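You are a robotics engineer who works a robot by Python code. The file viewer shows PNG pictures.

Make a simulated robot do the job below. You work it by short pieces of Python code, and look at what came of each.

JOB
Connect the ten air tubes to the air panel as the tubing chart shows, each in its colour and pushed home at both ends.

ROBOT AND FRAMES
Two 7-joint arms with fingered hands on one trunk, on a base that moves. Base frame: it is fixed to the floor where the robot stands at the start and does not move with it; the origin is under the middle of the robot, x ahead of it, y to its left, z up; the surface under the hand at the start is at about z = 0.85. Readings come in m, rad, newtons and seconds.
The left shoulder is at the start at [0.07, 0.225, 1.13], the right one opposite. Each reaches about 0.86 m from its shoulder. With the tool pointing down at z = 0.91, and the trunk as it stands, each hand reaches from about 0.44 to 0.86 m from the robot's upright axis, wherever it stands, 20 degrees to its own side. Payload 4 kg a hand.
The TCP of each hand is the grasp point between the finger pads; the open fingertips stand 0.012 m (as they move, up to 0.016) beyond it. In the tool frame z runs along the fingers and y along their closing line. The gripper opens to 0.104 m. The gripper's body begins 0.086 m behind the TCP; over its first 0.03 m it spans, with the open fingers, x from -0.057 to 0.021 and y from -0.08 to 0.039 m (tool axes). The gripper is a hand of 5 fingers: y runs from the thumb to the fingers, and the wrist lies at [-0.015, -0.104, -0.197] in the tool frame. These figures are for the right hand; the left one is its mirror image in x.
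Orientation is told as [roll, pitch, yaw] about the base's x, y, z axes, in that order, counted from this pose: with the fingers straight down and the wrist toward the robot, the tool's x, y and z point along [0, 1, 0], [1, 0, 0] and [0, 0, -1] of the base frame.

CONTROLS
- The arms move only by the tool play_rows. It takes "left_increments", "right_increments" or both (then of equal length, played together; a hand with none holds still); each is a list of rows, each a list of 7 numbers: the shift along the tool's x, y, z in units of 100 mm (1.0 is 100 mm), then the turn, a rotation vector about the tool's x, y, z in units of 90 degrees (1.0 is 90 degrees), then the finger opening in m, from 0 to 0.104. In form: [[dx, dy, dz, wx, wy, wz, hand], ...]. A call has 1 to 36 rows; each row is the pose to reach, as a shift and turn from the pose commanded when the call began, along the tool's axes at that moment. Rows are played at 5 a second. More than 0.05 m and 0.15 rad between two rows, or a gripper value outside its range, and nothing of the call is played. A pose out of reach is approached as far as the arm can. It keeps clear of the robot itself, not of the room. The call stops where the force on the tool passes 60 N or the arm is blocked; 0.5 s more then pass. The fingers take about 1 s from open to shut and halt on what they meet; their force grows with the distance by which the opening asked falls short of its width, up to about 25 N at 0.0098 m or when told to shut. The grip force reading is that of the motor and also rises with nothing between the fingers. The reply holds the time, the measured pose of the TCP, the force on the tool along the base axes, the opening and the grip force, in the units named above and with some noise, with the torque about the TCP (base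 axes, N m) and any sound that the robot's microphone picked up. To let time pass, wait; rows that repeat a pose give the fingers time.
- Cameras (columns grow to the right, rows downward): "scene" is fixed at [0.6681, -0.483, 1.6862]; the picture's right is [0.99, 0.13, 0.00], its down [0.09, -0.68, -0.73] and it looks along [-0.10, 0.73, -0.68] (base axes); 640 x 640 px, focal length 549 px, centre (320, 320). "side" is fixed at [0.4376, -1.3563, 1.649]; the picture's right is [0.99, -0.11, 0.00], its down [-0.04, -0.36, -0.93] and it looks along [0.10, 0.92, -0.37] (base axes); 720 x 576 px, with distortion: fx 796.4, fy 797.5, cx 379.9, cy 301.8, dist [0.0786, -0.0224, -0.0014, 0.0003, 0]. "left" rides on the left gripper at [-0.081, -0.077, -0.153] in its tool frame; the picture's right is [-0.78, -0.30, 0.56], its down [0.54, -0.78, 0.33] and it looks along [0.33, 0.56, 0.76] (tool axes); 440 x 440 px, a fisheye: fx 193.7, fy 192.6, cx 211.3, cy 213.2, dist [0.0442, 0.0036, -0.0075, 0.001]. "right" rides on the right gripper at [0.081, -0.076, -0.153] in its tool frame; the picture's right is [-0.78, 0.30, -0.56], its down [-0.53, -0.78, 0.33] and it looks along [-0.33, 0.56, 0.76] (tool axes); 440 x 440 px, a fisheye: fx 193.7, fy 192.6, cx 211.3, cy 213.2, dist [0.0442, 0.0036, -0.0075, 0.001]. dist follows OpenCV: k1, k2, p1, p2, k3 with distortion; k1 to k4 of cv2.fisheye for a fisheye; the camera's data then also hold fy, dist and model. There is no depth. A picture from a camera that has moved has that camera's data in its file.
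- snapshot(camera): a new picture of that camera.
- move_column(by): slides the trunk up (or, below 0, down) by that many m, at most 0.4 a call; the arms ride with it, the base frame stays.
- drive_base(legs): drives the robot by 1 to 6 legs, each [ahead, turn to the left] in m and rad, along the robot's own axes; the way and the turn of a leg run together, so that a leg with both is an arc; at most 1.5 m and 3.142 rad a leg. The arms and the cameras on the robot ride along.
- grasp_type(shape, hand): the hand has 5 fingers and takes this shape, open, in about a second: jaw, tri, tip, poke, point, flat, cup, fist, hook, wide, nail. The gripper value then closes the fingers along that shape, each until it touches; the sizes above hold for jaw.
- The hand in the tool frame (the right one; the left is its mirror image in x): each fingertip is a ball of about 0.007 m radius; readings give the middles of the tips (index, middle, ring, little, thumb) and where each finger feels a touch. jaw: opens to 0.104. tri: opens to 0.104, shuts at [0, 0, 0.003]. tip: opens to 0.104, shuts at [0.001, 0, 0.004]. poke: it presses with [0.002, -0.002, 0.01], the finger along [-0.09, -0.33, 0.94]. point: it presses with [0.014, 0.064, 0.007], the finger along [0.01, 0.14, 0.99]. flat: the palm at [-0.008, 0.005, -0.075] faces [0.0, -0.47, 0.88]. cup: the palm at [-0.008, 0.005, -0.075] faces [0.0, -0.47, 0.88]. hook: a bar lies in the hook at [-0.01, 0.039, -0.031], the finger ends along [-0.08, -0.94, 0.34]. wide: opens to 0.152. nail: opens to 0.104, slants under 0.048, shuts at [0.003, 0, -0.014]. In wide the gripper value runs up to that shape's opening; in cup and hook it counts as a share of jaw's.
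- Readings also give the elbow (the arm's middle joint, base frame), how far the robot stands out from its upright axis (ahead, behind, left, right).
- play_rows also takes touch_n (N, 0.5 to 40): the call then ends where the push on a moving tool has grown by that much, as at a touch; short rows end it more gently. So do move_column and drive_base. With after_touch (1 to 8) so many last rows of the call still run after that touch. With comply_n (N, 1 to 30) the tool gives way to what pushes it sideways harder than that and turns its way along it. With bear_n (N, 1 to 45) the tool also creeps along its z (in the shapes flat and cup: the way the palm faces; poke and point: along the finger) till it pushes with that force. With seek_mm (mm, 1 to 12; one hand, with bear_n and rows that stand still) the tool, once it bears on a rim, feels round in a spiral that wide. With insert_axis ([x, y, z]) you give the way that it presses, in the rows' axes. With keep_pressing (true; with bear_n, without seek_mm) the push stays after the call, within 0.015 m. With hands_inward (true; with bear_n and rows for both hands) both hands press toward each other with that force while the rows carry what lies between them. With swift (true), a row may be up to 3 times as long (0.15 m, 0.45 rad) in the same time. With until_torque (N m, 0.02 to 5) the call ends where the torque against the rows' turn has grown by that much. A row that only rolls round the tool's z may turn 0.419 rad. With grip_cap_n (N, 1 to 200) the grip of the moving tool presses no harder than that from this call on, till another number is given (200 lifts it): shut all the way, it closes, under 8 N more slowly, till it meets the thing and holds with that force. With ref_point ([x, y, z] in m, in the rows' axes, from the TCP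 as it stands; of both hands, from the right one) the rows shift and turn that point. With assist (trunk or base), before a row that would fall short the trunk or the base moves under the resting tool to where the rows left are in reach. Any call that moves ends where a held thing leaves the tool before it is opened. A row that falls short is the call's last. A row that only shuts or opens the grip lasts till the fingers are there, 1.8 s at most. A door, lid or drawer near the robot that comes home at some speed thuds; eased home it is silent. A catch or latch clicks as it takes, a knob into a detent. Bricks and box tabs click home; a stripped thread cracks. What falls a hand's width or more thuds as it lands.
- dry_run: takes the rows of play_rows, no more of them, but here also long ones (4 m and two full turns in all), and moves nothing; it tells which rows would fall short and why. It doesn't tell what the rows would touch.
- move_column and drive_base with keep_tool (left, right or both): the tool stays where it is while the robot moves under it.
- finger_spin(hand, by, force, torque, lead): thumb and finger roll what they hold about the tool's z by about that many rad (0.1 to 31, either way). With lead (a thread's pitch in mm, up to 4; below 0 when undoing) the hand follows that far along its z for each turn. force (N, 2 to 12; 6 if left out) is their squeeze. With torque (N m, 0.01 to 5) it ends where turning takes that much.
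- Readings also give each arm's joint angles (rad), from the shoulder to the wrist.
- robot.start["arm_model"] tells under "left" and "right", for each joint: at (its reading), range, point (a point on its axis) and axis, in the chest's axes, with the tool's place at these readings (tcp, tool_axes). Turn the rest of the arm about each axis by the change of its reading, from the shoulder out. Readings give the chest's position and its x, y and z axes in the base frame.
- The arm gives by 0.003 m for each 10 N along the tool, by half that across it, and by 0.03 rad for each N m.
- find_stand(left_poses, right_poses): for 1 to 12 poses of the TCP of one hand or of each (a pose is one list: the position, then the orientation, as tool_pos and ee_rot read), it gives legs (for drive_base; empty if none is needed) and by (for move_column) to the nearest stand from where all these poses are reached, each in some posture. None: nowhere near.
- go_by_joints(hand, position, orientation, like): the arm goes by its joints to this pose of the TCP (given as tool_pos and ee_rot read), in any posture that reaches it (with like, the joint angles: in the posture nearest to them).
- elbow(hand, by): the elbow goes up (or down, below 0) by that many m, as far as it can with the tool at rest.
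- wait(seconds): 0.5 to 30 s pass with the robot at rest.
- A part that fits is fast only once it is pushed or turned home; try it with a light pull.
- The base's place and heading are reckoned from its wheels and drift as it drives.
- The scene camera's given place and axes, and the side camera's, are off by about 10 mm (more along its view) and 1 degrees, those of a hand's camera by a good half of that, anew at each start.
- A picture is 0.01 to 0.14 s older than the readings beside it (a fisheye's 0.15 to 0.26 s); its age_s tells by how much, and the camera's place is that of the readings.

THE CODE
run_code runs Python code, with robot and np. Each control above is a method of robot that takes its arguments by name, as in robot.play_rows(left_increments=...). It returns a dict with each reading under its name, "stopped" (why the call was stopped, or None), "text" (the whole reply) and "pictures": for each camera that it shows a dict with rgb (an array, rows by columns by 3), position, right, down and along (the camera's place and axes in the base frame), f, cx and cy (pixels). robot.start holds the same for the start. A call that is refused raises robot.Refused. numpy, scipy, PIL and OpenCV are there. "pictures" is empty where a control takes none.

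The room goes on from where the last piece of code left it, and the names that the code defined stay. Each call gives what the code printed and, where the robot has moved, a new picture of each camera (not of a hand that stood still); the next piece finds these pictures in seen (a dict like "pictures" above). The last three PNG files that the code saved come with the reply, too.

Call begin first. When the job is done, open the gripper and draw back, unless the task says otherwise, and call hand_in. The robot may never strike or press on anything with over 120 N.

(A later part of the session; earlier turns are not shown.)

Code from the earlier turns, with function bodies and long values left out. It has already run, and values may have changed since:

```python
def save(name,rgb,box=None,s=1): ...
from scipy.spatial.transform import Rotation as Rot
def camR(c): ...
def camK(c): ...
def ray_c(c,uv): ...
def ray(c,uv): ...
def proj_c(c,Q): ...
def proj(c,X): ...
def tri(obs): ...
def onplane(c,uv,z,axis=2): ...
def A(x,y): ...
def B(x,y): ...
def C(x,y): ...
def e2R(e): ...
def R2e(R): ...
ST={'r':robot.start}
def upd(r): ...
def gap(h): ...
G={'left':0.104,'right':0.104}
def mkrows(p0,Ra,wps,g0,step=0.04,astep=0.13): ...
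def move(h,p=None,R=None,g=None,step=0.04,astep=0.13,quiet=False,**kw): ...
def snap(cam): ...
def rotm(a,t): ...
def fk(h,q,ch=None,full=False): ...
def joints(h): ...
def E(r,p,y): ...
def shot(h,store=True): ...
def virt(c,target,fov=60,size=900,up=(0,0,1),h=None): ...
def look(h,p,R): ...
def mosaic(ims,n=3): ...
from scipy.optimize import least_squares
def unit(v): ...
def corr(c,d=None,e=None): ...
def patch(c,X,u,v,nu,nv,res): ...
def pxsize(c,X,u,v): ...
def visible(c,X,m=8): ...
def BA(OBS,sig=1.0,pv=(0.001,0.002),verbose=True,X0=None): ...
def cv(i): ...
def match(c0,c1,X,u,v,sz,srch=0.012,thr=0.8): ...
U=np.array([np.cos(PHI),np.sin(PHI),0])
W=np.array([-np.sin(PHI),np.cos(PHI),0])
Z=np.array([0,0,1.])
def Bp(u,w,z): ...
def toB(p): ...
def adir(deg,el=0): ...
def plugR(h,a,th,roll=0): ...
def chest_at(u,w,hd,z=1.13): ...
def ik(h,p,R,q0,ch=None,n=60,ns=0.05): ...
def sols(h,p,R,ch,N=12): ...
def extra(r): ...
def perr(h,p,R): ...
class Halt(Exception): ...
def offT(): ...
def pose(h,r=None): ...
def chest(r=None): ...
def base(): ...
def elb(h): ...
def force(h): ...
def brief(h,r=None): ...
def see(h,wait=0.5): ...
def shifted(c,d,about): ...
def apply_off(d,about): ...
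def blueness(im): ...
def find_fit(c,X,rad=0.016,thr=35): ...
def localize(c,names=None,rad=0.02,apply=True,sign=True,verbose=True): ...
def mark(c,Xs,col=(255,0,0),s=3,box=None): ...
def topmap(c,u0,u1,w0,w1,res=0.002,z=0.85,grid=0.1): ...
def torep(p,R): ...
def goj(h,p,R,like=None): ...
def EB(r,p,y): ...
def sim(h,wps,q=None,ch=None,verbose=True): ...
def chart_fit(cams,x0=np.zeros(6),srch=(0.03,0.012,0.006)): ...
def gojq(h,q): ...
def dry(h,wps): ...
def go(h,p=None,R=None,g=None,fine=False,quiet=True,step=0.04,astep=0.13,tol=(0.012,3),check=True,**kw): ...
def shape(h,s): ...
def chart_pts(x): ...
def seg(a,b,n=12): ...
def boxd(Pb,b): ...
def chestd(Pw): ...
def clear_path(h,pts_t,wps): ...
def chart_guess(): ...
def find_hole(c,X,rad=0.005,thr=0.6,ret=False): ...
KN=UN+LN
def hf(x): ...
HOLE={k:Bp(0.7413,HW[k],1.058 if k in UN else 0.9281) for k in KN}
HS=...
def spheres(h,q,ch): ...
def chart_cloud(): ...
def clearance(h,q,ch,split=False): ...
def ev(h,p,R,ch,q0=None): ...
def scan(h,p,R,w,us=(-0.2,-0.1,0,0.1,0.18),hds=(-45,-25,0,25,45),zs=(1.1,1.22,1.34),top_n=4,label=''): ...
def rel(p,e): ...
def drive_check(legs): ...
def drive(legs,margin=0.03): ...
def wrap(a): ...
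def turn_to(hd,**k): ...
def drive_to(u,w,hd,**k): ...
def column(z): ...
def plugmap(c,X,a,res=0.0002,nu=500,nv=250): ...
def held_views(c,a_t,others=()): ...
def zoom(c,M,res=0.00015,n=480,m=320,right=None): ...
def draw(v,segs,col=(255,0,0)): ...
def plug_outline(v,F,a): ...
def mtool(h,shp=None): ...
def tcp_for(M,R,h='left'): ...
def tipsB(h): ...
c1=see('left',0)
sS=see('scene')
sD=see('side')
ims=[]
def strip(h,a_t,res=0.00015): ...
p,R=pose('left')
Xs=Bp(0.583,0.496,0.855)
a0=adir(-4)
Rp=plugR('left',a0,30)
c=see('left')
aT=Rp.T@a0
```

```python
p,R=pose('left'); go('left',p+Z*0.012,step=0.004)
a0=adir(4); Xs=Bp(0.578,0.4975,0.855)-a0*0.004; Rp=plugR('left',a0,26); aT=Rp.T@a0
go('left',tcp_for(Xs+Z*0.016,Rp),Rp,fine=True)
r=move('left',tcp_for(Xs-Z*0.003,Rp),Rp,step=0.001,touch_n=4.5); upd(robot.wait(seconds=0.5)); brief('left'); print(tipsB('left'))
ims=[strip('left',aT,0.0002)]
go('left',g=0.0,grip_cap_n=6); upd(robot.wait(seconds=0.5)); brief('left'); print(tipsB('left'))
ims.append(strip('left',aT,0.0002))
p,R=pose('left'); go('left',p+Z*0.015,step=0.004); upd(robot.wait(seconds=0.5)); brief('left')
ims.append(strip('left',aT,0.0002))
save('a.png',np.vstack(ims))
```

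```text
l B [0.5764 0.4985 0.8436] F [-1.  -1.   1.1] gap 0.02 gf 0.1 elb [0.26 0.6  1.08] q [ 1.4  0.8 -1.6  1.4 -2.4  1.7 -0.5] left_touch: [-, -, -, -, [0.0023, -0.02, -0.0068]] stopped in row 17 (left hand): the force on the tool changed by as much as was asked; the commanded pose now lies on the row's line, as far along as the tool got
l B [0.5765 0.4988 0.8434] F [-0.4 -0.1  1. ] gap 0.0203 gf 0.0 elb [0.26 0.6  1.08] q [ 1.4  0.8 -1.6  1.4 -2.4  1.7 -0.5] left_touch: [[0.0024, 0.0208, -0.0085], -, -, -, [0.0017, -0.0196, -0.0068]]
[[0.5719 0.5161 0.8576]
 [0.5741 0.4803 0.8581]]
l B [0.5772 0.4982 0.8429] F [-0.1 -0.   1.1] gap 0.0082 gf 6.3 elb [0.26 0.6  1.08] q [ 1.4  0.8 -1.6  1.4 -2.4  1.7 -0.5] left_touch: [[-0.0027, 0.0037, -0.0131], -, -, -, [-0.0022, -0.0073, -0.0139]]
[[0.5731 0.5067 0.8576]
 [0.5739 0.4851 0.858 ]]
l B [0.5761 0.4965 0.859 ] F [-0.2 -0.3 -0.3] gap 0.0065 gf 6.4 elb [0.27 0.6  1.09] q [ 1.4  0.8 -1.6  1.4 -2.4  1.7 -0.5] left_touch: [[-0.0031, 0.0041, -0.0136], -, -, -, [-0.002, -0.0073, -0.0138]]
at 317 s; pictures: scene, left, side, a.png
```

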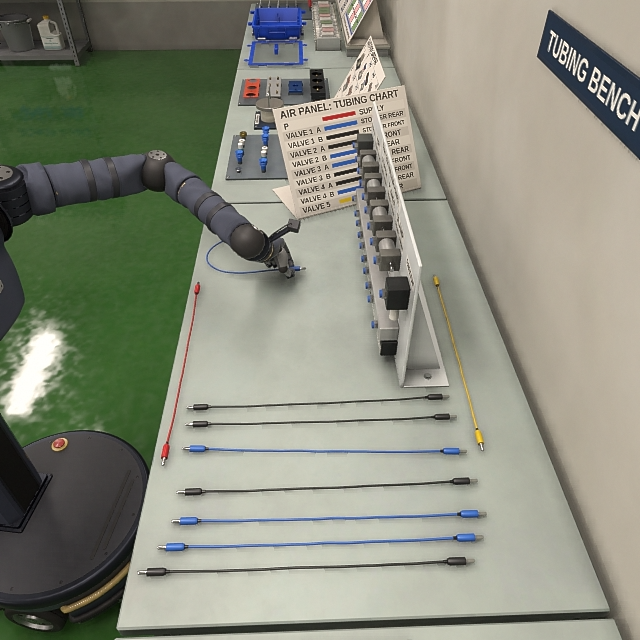

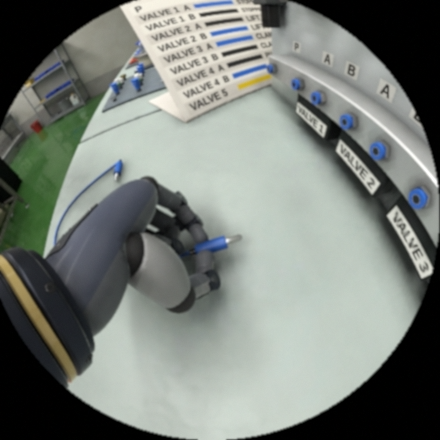

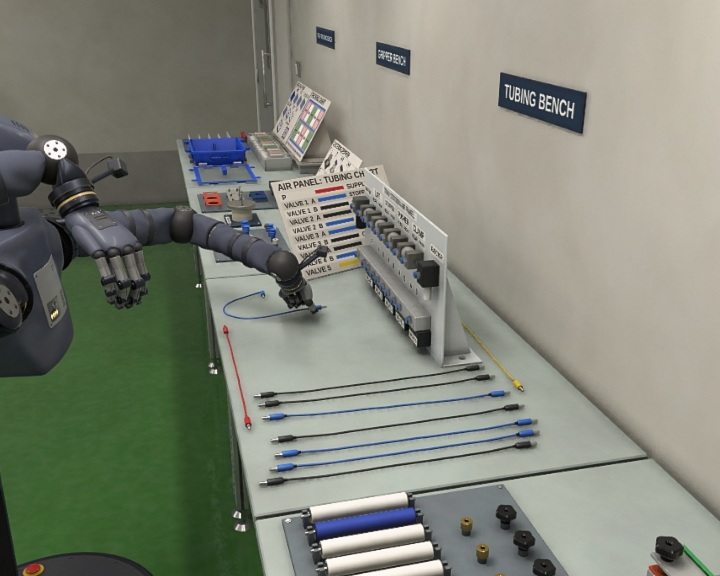

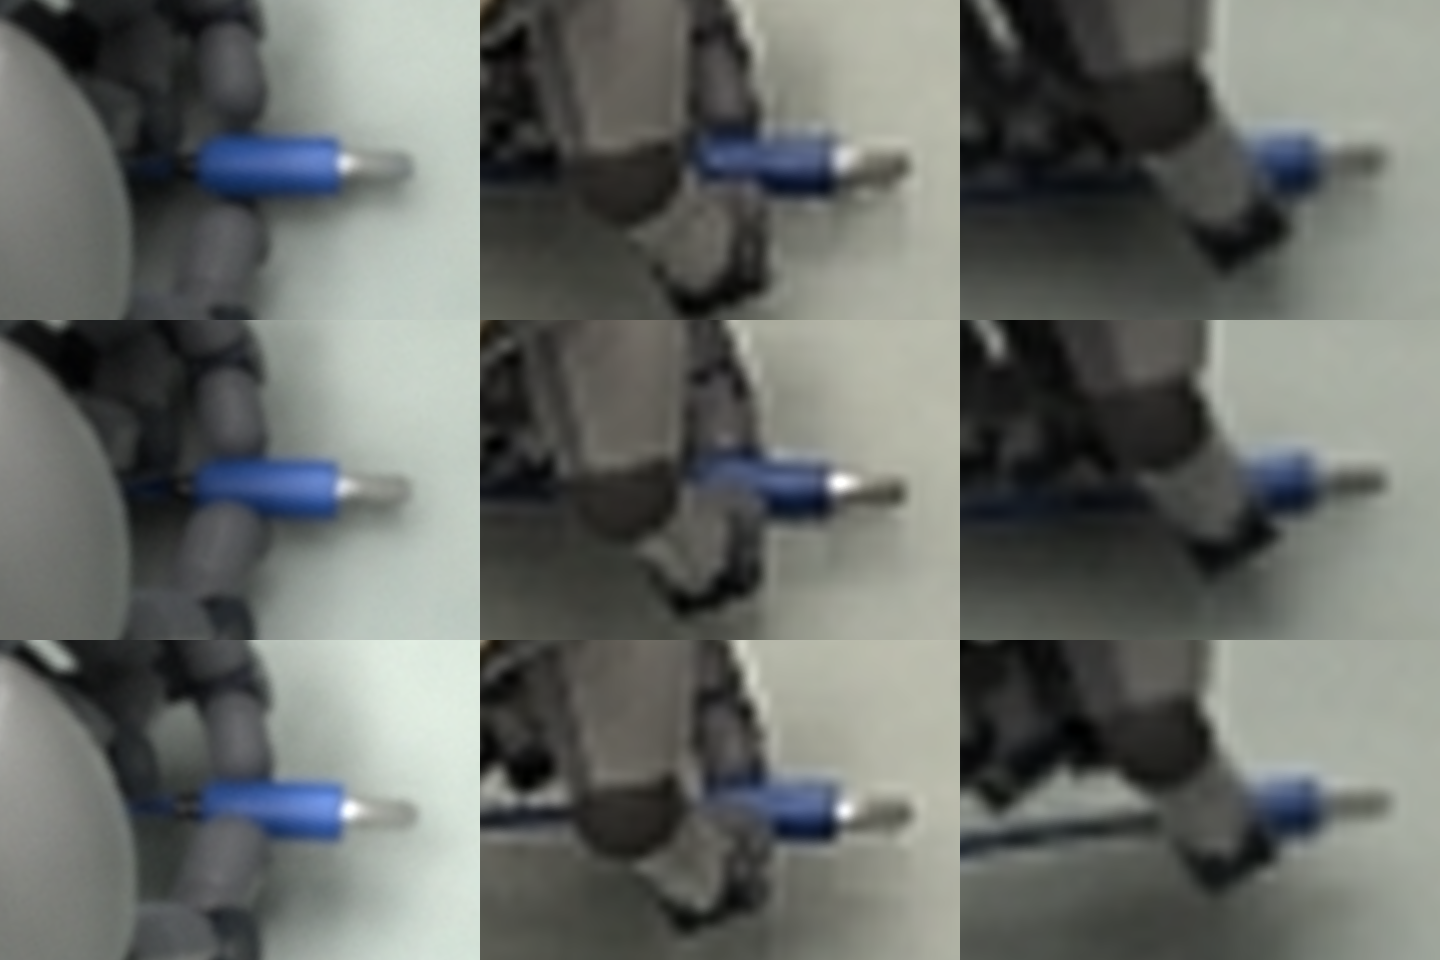

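```python
ims=[]
upd(robot.wait(seconds=15)); brief('left'); ims.append(strip('left',aT,0.0002))
go('left',g=0.0,grip_cap_n=14); upd(robot.wait(seconds=1)); brief('left')
upd(robot.wait(seconds=10)); brief('left'); ims.append(strip('left',aT,0.0002))
save('a.png',np.vstack(ims))
# camera box size
p,R=pose('left'); Cc=p+R@np.array([-0.081,-0.077,-0.153])
vs=[zoom(see(k),Cc,res=0.0004,n=450,m=400) for k in('scene','side')]
ax=[(Cc,Cc+U*0.03),(Cc,Cc+Z*0.03),(Cc,Cc+W*0.03)]
save('b.png',np.hstack([draw(v,ax) for v in vs]))
```

```text
l B [0.5761 0.4965 0.8589] F [-0.  -0.  -0.2] gap 0.0046 gf 3.2 elb [0.27 0.6  1.09] q [ 1.4  0.8 -1.6  1.4 -2.4  1.7 -0.5] left_touch: [[-0.0019, 0.0033, -0.0113], -, -, -, [-0.0029, -0.0074, -0.0116]]
l B [0.5761 0.4965 0.8589] F [-0.2  0.   0.2] gap 0.004 gf 6.4 elb [0.27 0.6  1.09] q [ 1.4  0.8 -1.6  1.4 -2.4  1.7 -0.5] left_touch: [[-0.0042, 0.0045, -0.0089], -, -, -, [-0.0042, -0.0063, -0.0116]]
l B [0.5761 0.4965 0.8589] F [-0.  0.  0.] gap 0.0042 gf 6.7 elb [0.27 0.6  1.09] q [ 1.4  0.8 -1.6  1.4 -2.4  1.7 -0.5] left_touch: [[-0.005, 0.0033, -0.0118], -, -, -, [-0.0041, -0.0067, -0.0108]]
at 344 s; pictures: scene, side, a.png, b.png
```

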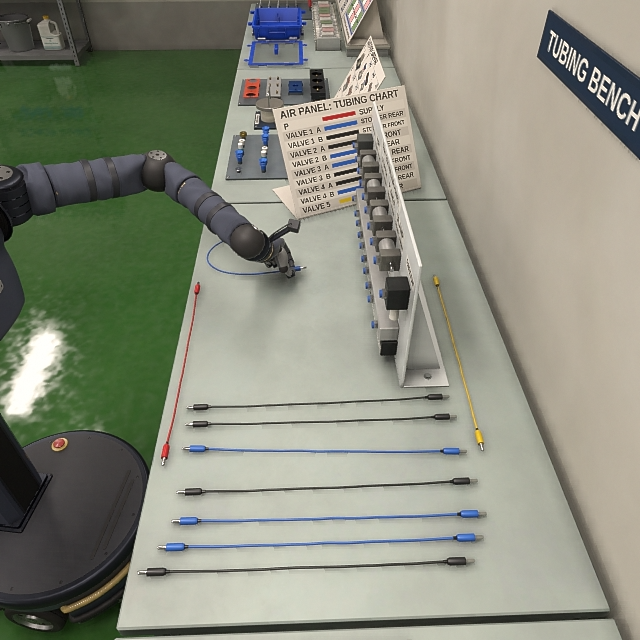

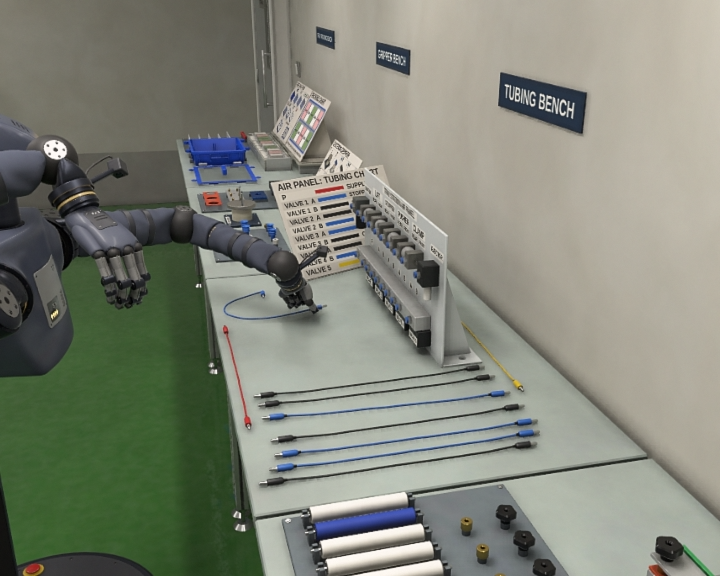

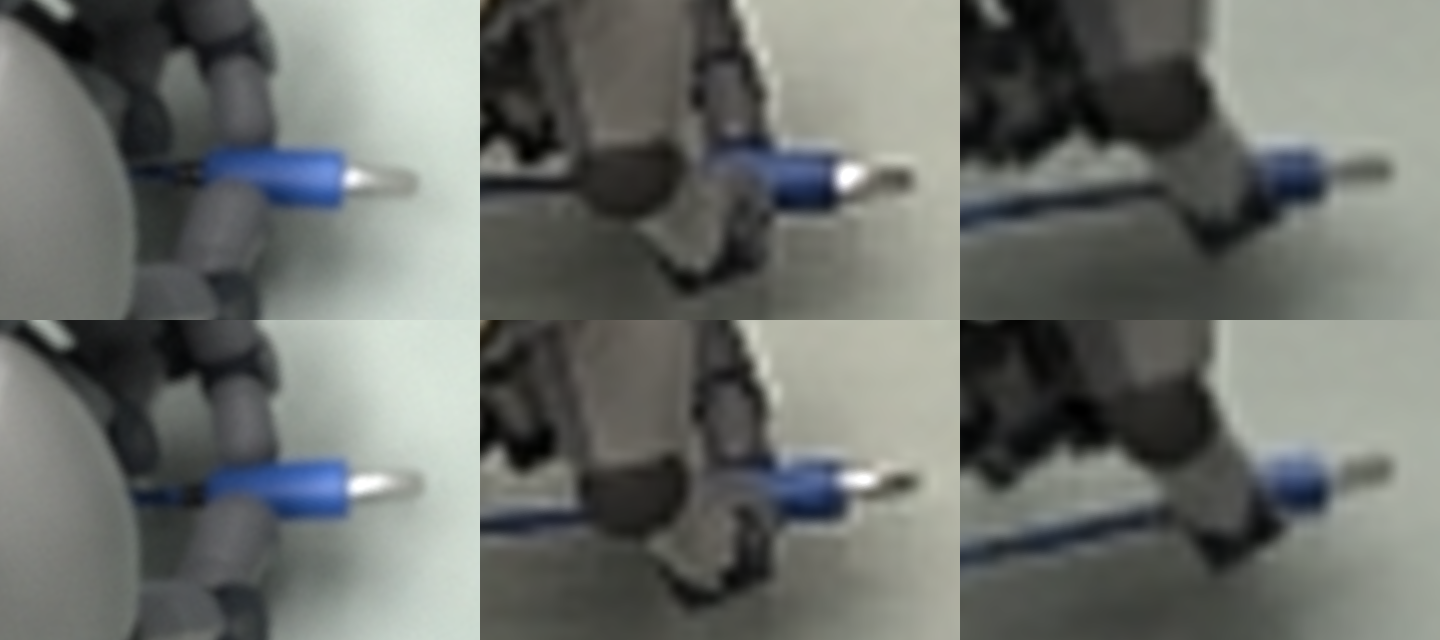

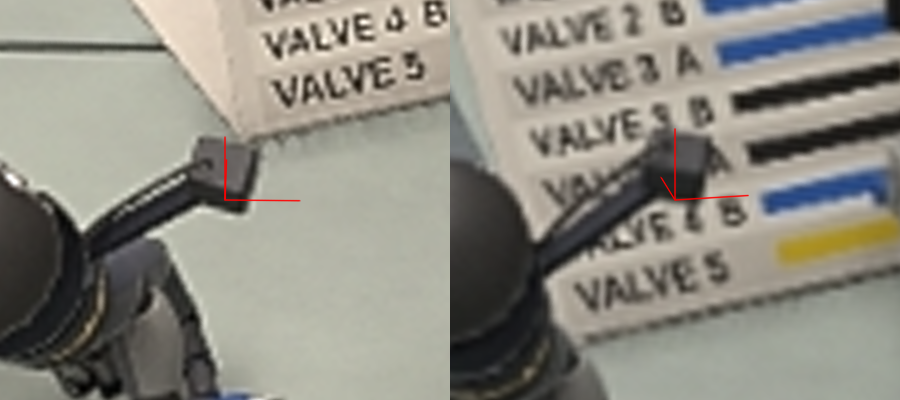

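```python
HS[-1]=[0.084,-0.082,-0.163,0.02]
def drive(legs,margin=0.03,keep=None):
    if keep is None:
        wst=drive_check(legs)
        if wst[0]<margin: raise Halt('drive clearance %s'%(wst,))
    kw={} if keep is None else {'keep_tool':keep}
    r=upd(robot.drive_base(legs=[[float(d),float(a)] for d,a in legs],**kw)); print('base',np.round(base(),3),r['stopped'] or '')
    if r['stopped']: raise Halt(r['stopped'])
def loc_holes(c,apply=True,verbose=True,rads=(0.009,0.003),skip=()):
    e=np.zeros(6); ob=[]
    for rad in rads:
        cc=corr(c,np.zeros(6),e); ob=[]
        for k in KN:
            if k in skip or k in PLUGGED: continue
            uv=find_hole(cc,HOLE[k],rad,thr=0.72)
            if uv is not None: ob.append((k,uv))
        if len(ob)<2: print('loc_holes: only',len(ob)); return c
        Xs=np.array([HOLE[k] for k,_ in ob]); uvs=np.array([uv for _,uv in ob])
        f=lambda e:np.r_[(proj(corr(c,np.zeros(6),e),Xs)-uvs).ravel()/0.2,e/[0.005,0.005,0.002,0.003,0.003,0.005]]
        s=least_squares(f,e,loss='cauchy',f_scale=3,x_scale=0.001); e=s.x
    res=np.linalg.norm(s.fun[:-6].reshape(-1,2),axis=1)*0.2
    o=corr(c,np.zeros(6),e); Q=Rot.from_rotvec(e[3:]).as_matrix()
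    o['tp']=o['position']+Q@(c['tp']-c['position']); o['tR']=Q@c['tR']; o['dt']=o['tp']-c['tp']
    if verbose: print('holes',[k for k,_ in ob],'max px %.1f'%res.max(),'dTCP mm',np.round(toB(o['dt'])*1e3,1),'rot deg',np.round(np.degrees(toB(e[3:])),2))
    if apply:
        apply_off([o['dt'][0],o['dt'][1],0],np.zeros(3))
    return o
PLUGGED={}
drive([(0.17,0)],keep='left'); brief('left')
Ri=plugR('left',adir(0,-3),26)
Mi=HOLE['1A']-U*0.046
wp=[(tcp_for(Mi-U*0.04-Z*0.02,Ri),Ri),(tcp_for(Mi,Ri),Ri)]
ok,q=sim('left',wp); print(clearance('left',q,chest()))
go('left',*wp[0],step=0.02)
c=loc_holes(see('left'))
go('left',tcp_for(Mi,Ri),Ri,step=0.01,fine=True,quiet=False)
c=loc_holes(see('left'),apply=False); sS=see('scene'); sD=see('side')
def view3(c,others,M,a,F=None,hole=None,res=0.00016):
    vs=[zoom(c,M+a*0.018,right=a,res=res)]+[zoom(o,M+a*0.018,res=res) for o in others]
    F=M+a*0.02 if F is None else F
    rows=[np.hstack([v['rgb'] for v in vs])]; l=[]
    for v in vs:
        im=draw(v,plug_outline(v,F,a))
        if hole is not None:
            v2=dict(v,rgb=im); im=draw(v2,[(hole-U*0.06,hole),(hole-W*0.003,hole+W*0.003),(hole-Z*0.003,hole+Z*0.003)],(0,255,0))
        l.append(im)
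    return vs,np.vstack(rows+[np.hstack(l)])
M=c['tp']+c['tR']@mtool('left')
vs,im=view3(c,[sS,sD],M,U,hole=HOLE['1A']); save('a.png',im)
```

```text
base [ 0.053  0.19  -9.064] 
l B [0.5794 0.4974 0.8591] F [ 0.5 -0.1  0.1] gap 0.0042 gf 6.6 elb [0.36 0.66 1.09] q [ 1.4  1.1 -1.6  2.1 -2.4  1.9 -0.2] left_touch: [[-0.0051, 0.0034, -0.0113], -, -, -, [-0.0049, -0.0068, -0.0116]]
[0.66 0.65 0.89] err 0.000 margin 0.26 q [ 1.5  1.3 -1.7  1.8 -2.4  1.5 -0.8] elb [0.3  0.7  1.12] wr [0.57 0.55 1.07]
[0.7  0.65 0.91] err 0.000 margin 0.49 q [ 1.6  1.2 -1.7  1.6 -2.3  1.5 -0.9] elb [0.33 0.68 1.12] wr [0.61 0.55 1.09]
(0.054, 'manif', 0.023, 'ufit', 10)
holes ['1B', '2A'] max px 0.0 dTCP mm [ 3.8 -1.7  0.7] rot deg [ 0.01 -0.02 -0.1 ]
l B [0.6981 0.6525 0.9151] F [ 0.4  0.4 -0.3] gap 0.0042 gf 6.3 elb [0.33 0.69 1.11] q [ 1.5  1.2 -1.5  1.6 -2.3  1.5 -0.9] left_touch: [[-0.001, 0.0032, -0.0108], -, -, -, [-0.0036, -0.0069, -0.012]]
loc_holes: only 1
at 355 s; pictures: scene, right, left, side, a.png
```

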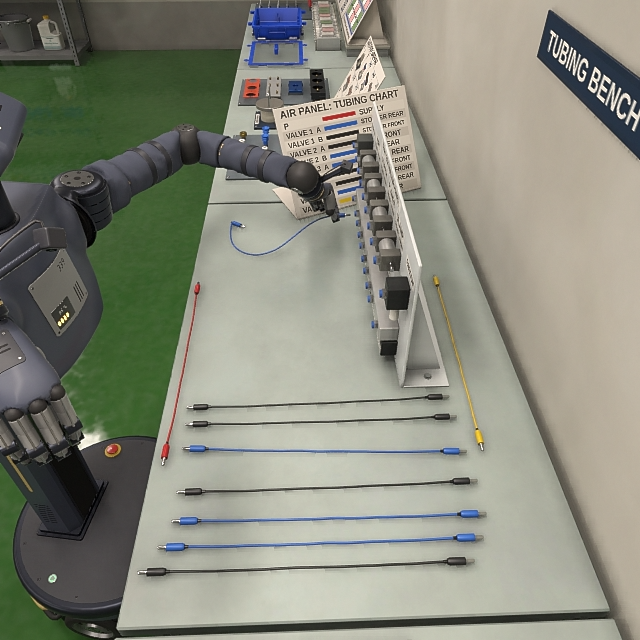

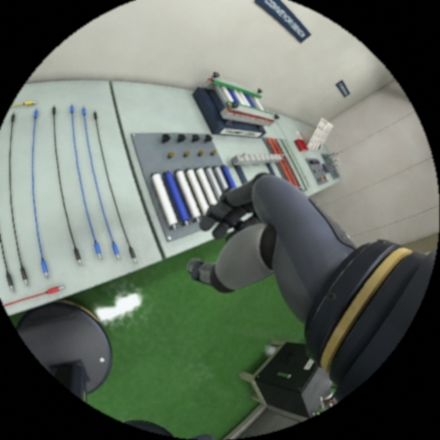

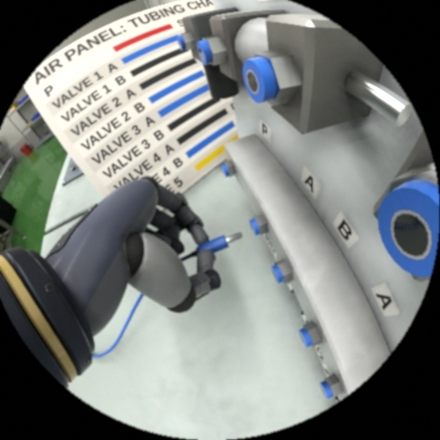

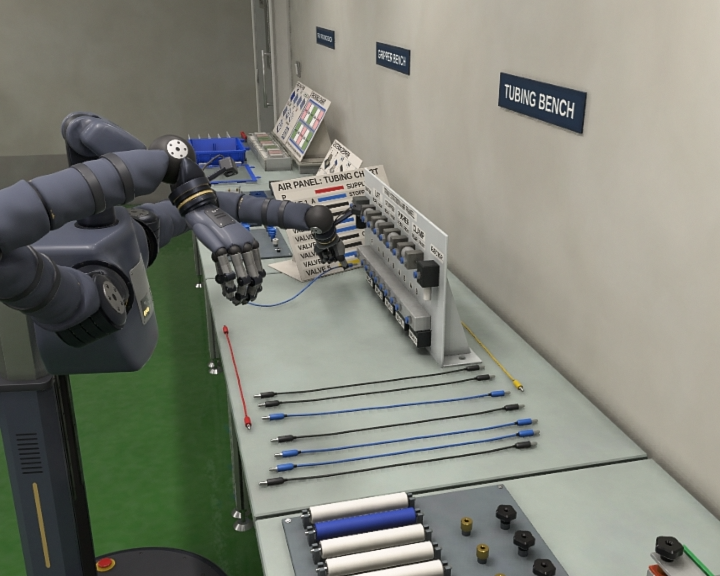

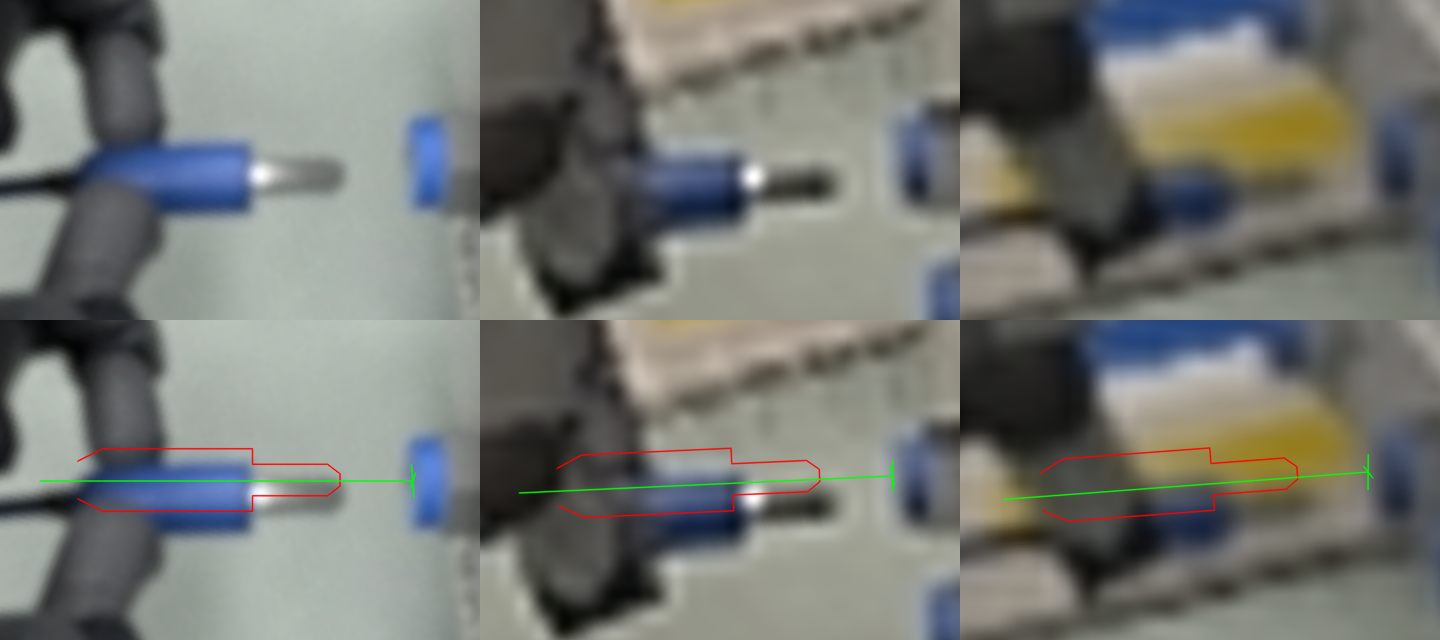

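```python
def adj(h,du=0,dw=0,dz=0,yaw=0,pitch=0,L=0.034,**k):
    p,R=pose(h); T=p+R@mtool(h)+U*L
    Q=rotm(Z,np.radians(yaw))@rotm(-W,np.radians(pitch))
    return go(h,Q@(p-T)+T+Bp(du,dw,dz)*1e-3,Q@R,step=0.004,**k)
adj('left',du=7,dz=5,pitch=3,yaw=-1.5,quiet=False)
c=see('left'); sS=see('scene'); sD=see('side'); M=c['tp']+c['tR']@mtool('left')
vs,im=view3(c,[sS,sD],M-Z*0.004,U,hole=HOLE['1A']); save('a.png',im)
```

```text
l B [0.7056 0.6535 0.9206] F [ 0.3  0.3 -0.6] gap 0.0042 gf 5.9 elb [0.32 0.69 1.11] q [ 1.4  1.3 -1.5  1.6 -2.4  1.5 -0.9] left_touch: [[-0.0014, 0.0022, -0.0095], -, -, -, [-0.0034, -0.007, -0.0116]]
at 356 s; pictures: scene, left, side, a.png
```

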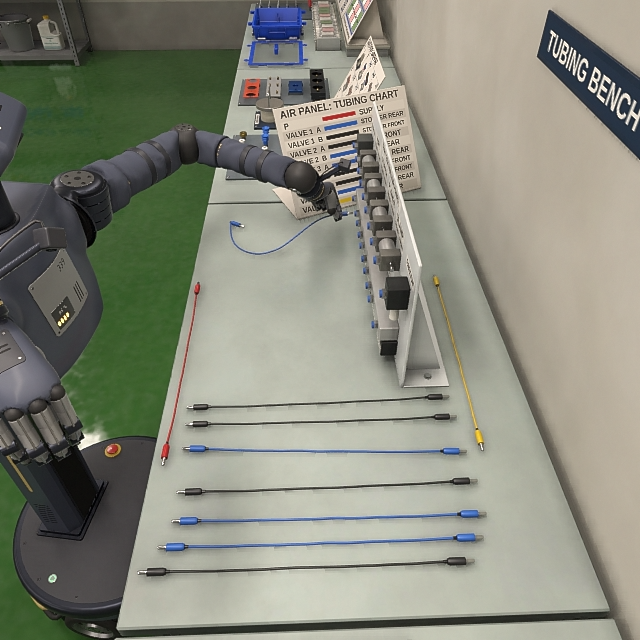

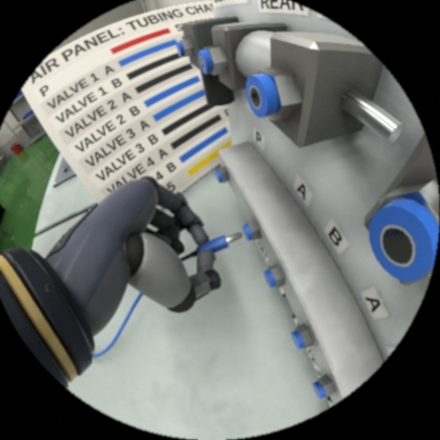

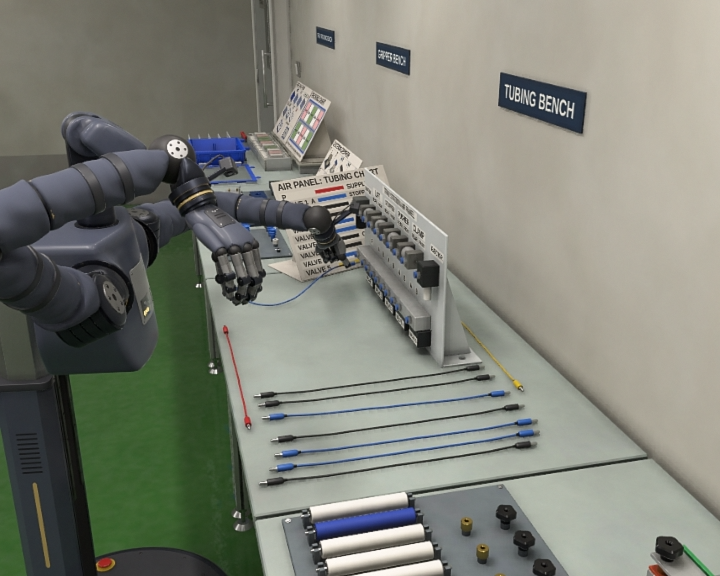

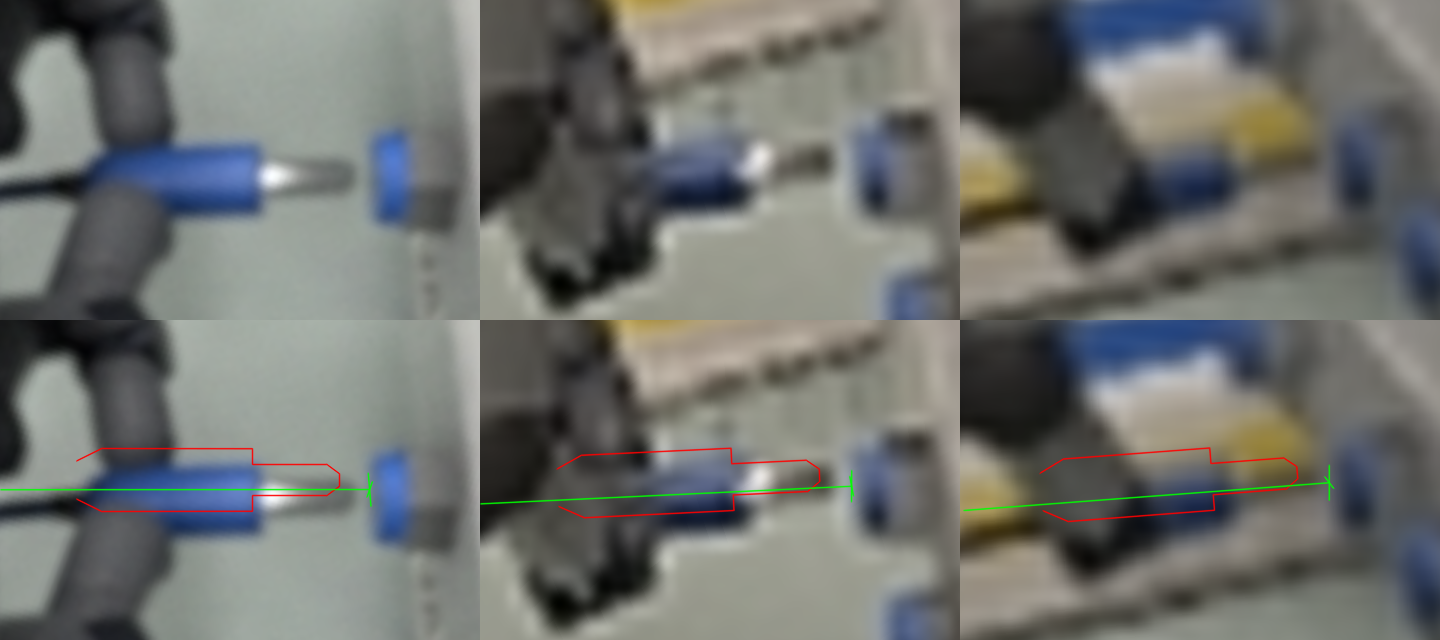

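```python
def step_push(h,d,vec=None,**kw):
    p,R=pose(h); v=R.T@((U if vec is None else vec)*d)*10
    rows=[[float(x) for x in v]+[0,0,0,float(G[h])]]*3
    r=upd(robot.play_rows(**{h+'_increments':rows},**kw)); return r
p0=toB(pose('left')[0])
for i in range(11):
    r=step_push('left',0.002); F=force('left')
    print(np.round((toB(pose('left')[0])-p0)*1e3,1),np.round(F,1),gap('left'),r['left_grasp_force'],[l for l in extra(r) if 'left_touch' not in l])
    if F[0]<-7: break
c=see('left',0); sS=see('scene'); sD=see('side'); M=c['tp']+c['tR']@mtool('left')
vs,im=view3(c,[sS,sD],M-Z*0.004,U,hole=HOLE['1A']); save('a.png',im[:320])
```

```text
[ 2.8  1.5 -1.2] [0.1 0.1 0.3] 0.0042 6.3 []
[ 4.7  0.5 -1.3] [ 0.1  0.2 -0.3] 0.0042 6.1 []
[ 5.8 -1.1 -3.2] [-0.7  0.8 -0.4] 0.004 5.9 []
[ 8.6  0.2 -2.2] [-1.4  0.9 -0.7] 0.0046 6.3 []
[11.4  0.  -2. ] [-2.8  0.9 -0.7] 0.0046 14.3 []
[11.4  1.  -3.1] [-4.4  0.4 -1. ] 0.0046 13.8 []
[12.2  0.3 -1.7] [-4.1  0.3 -0.7] 0.0046 14.3 []
[14.2  1.5 -2.1] [-5.2  0.6 -1.2] 0.0046 13.9 []
[15.9  0.3 -0.3] [-7.7  0.   0. ] 0.0047 13.9 []
at 363 s; pictures: scene, left, side, a.png
```

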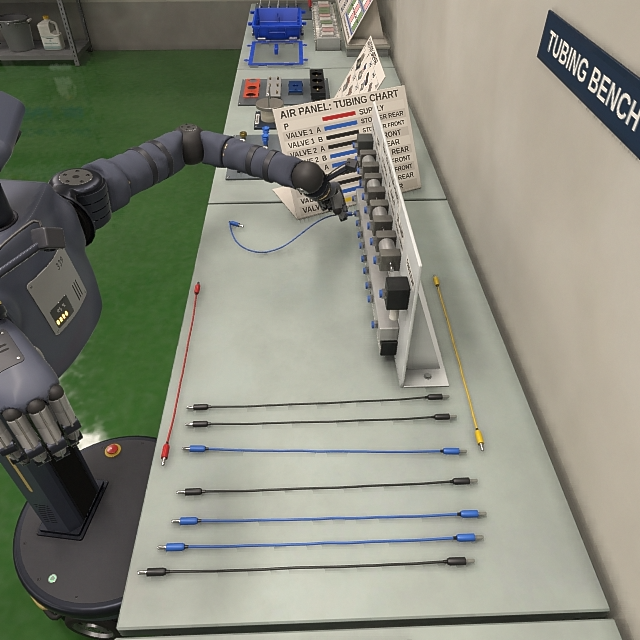

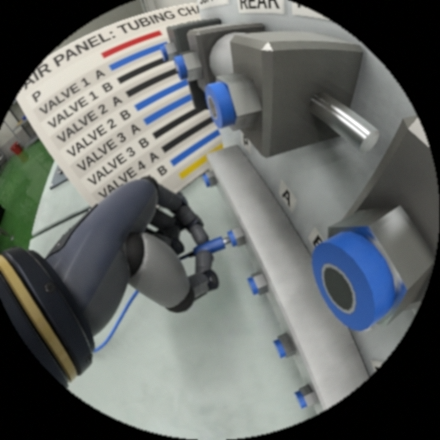

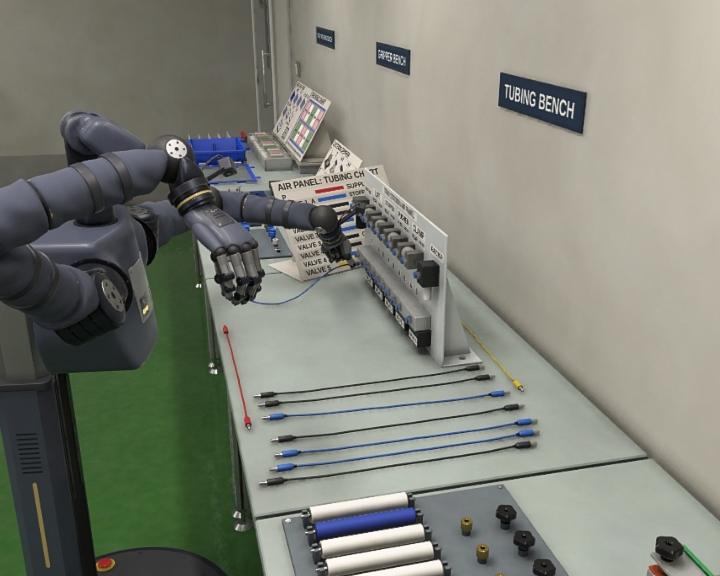

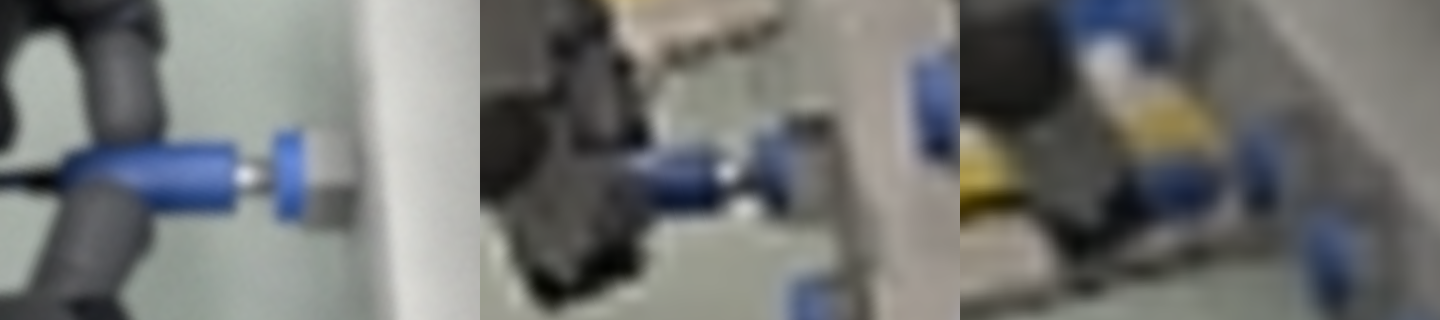

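```python
for i in range(10):
    r=step_push('left',0.002,grip_cap_n=25); F=force('left')
    print(np.round((toB(pose('left')[0])-p0)*1e3,1),np.round(F,1),gap('left'),r['left_grasp_force'],[l for l in extra(r) if 'left_touch' not in l])
    if F[0]<-18: break
c=see('left',0); sS=see('scene'); sD=see('side'); M=c['tp']+c['tR']@mtool('left')
vs,im=view3(c,[sS,sD],M-Z*0.004,U,hole=HOLE['1A']); save('a.png',im[:320])
```

```text
[15.7  0.8 -0.9] [-9.1 -0.5 -1.1] 0.0046 25.4 []
[19.2  0.1 -0.9] [-12.3  -0.7  -0.6] 0.0046 24.7 []
[20.2 -0.3 -1.3] [-9.5 -0.9 -0.6] 0.0046 24.4 ['heard: snap']
[21.6  0.8 -1.6] [-10.2  -1.   -0.7] 0.0043 25.1 []
[21.7  0.9 -1.5] [-14.1  -1.7  -0.5] 0.0039 25.3 []
[22.   0.9 -1.6] [-16.3  -1.9  -0. ] 0.0039 24.7 []
[25.   0.1 -0.6] [-18.6  -2.    0.6] 0.004 25.0 []
at 368 s; pictures: scene, left, side, a.png
```

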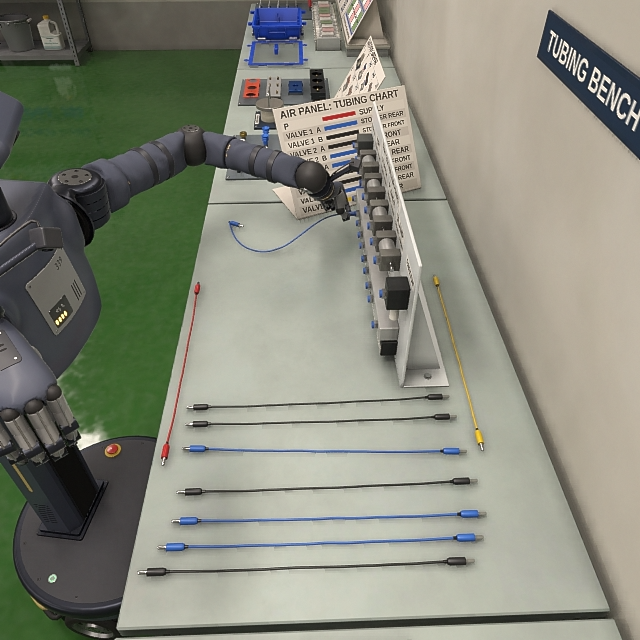

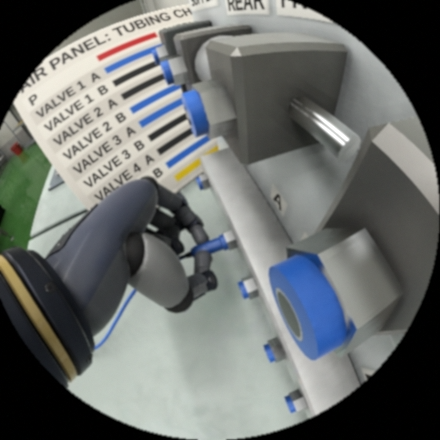

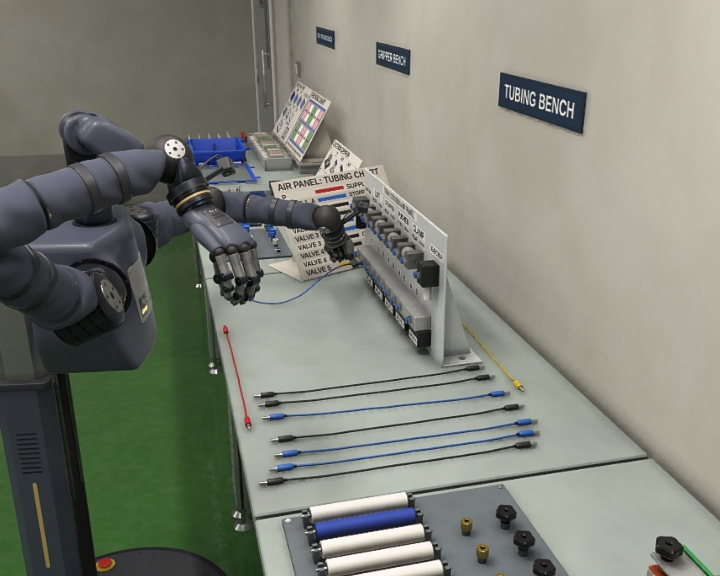

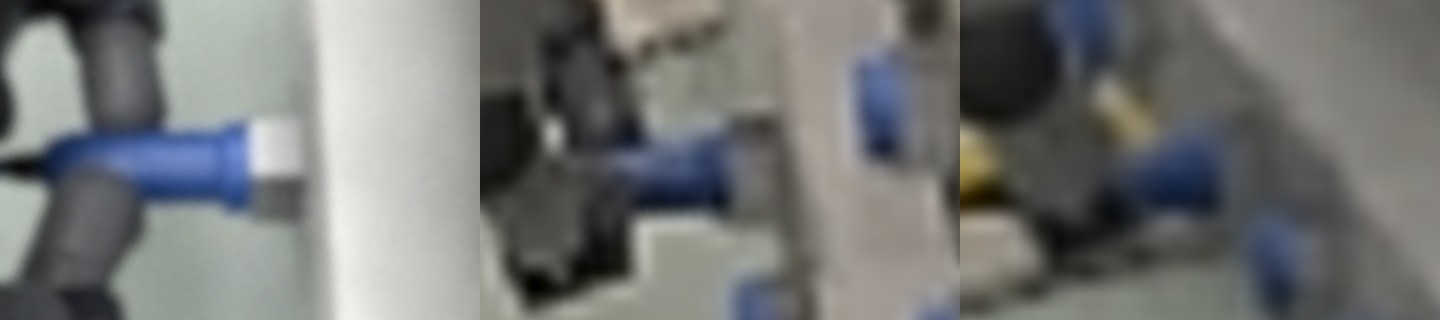

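```python
for i in range(10):
    r=step_push('left',-0.002); F=force('left')
    print(np.round((toB(pose('left')[0])-p0)*1e3,1),np.round(F,1),gap('left'),r['left_grasp_force'],[l for l in extra(r) if 'left_touch' not in l])
    if F[0]>3.5: break
c=see('left',0); M=c['tp']+c['tR']@mtool('left'); im1=zoom(c,M+U*0.018,right=U,res=0.00016)['rgb']
step_push('left',0.002)
go('left',g=0.02); p,R=pose('left'); go('left',p-U*0.015+Z*0.025,step=0.005); go('left',p-U*0.07+Z*0.06,step=0.02)
PLUGGED['1A']='blue'
c=see('left'); save('a.png',np.hstack([im1,zoom(c,HOLE['1A']-U*0.01,right=U,res=0.00016)['rgb'],zoom(see('scene'),HOLE['1A']-U*0.01,res=0.00016)['rgb']]))
```

```text
[25.   0.1 -0.6] [-15.1  -1.1   0.4] 0.0039 24.6 []
[25.   0.1 -0.5] [-10.4  -0.7   1. ] 0.0036 24.7 []
[24.9 -0.  -0.5] [-5.5 -0.5  1. ] 0.0032 25.1 []
[22.4  1.2 -0.8] [-1.9 -0.   1.1] 0.0035 14.8 []
[21.4 -0.  -0.2] [0.7 0.3 0.7] 0.0034 11.0 []
[20.9 -0.  -0.3] [3.3 0.3 1. ] 0.0032 25.5 []
[21.9 -0.9 -0.7] [8.3 2.7 1.2] 0.0026 24.5 []
at 381 s; pictures: scene, right, left, side, a.png
```

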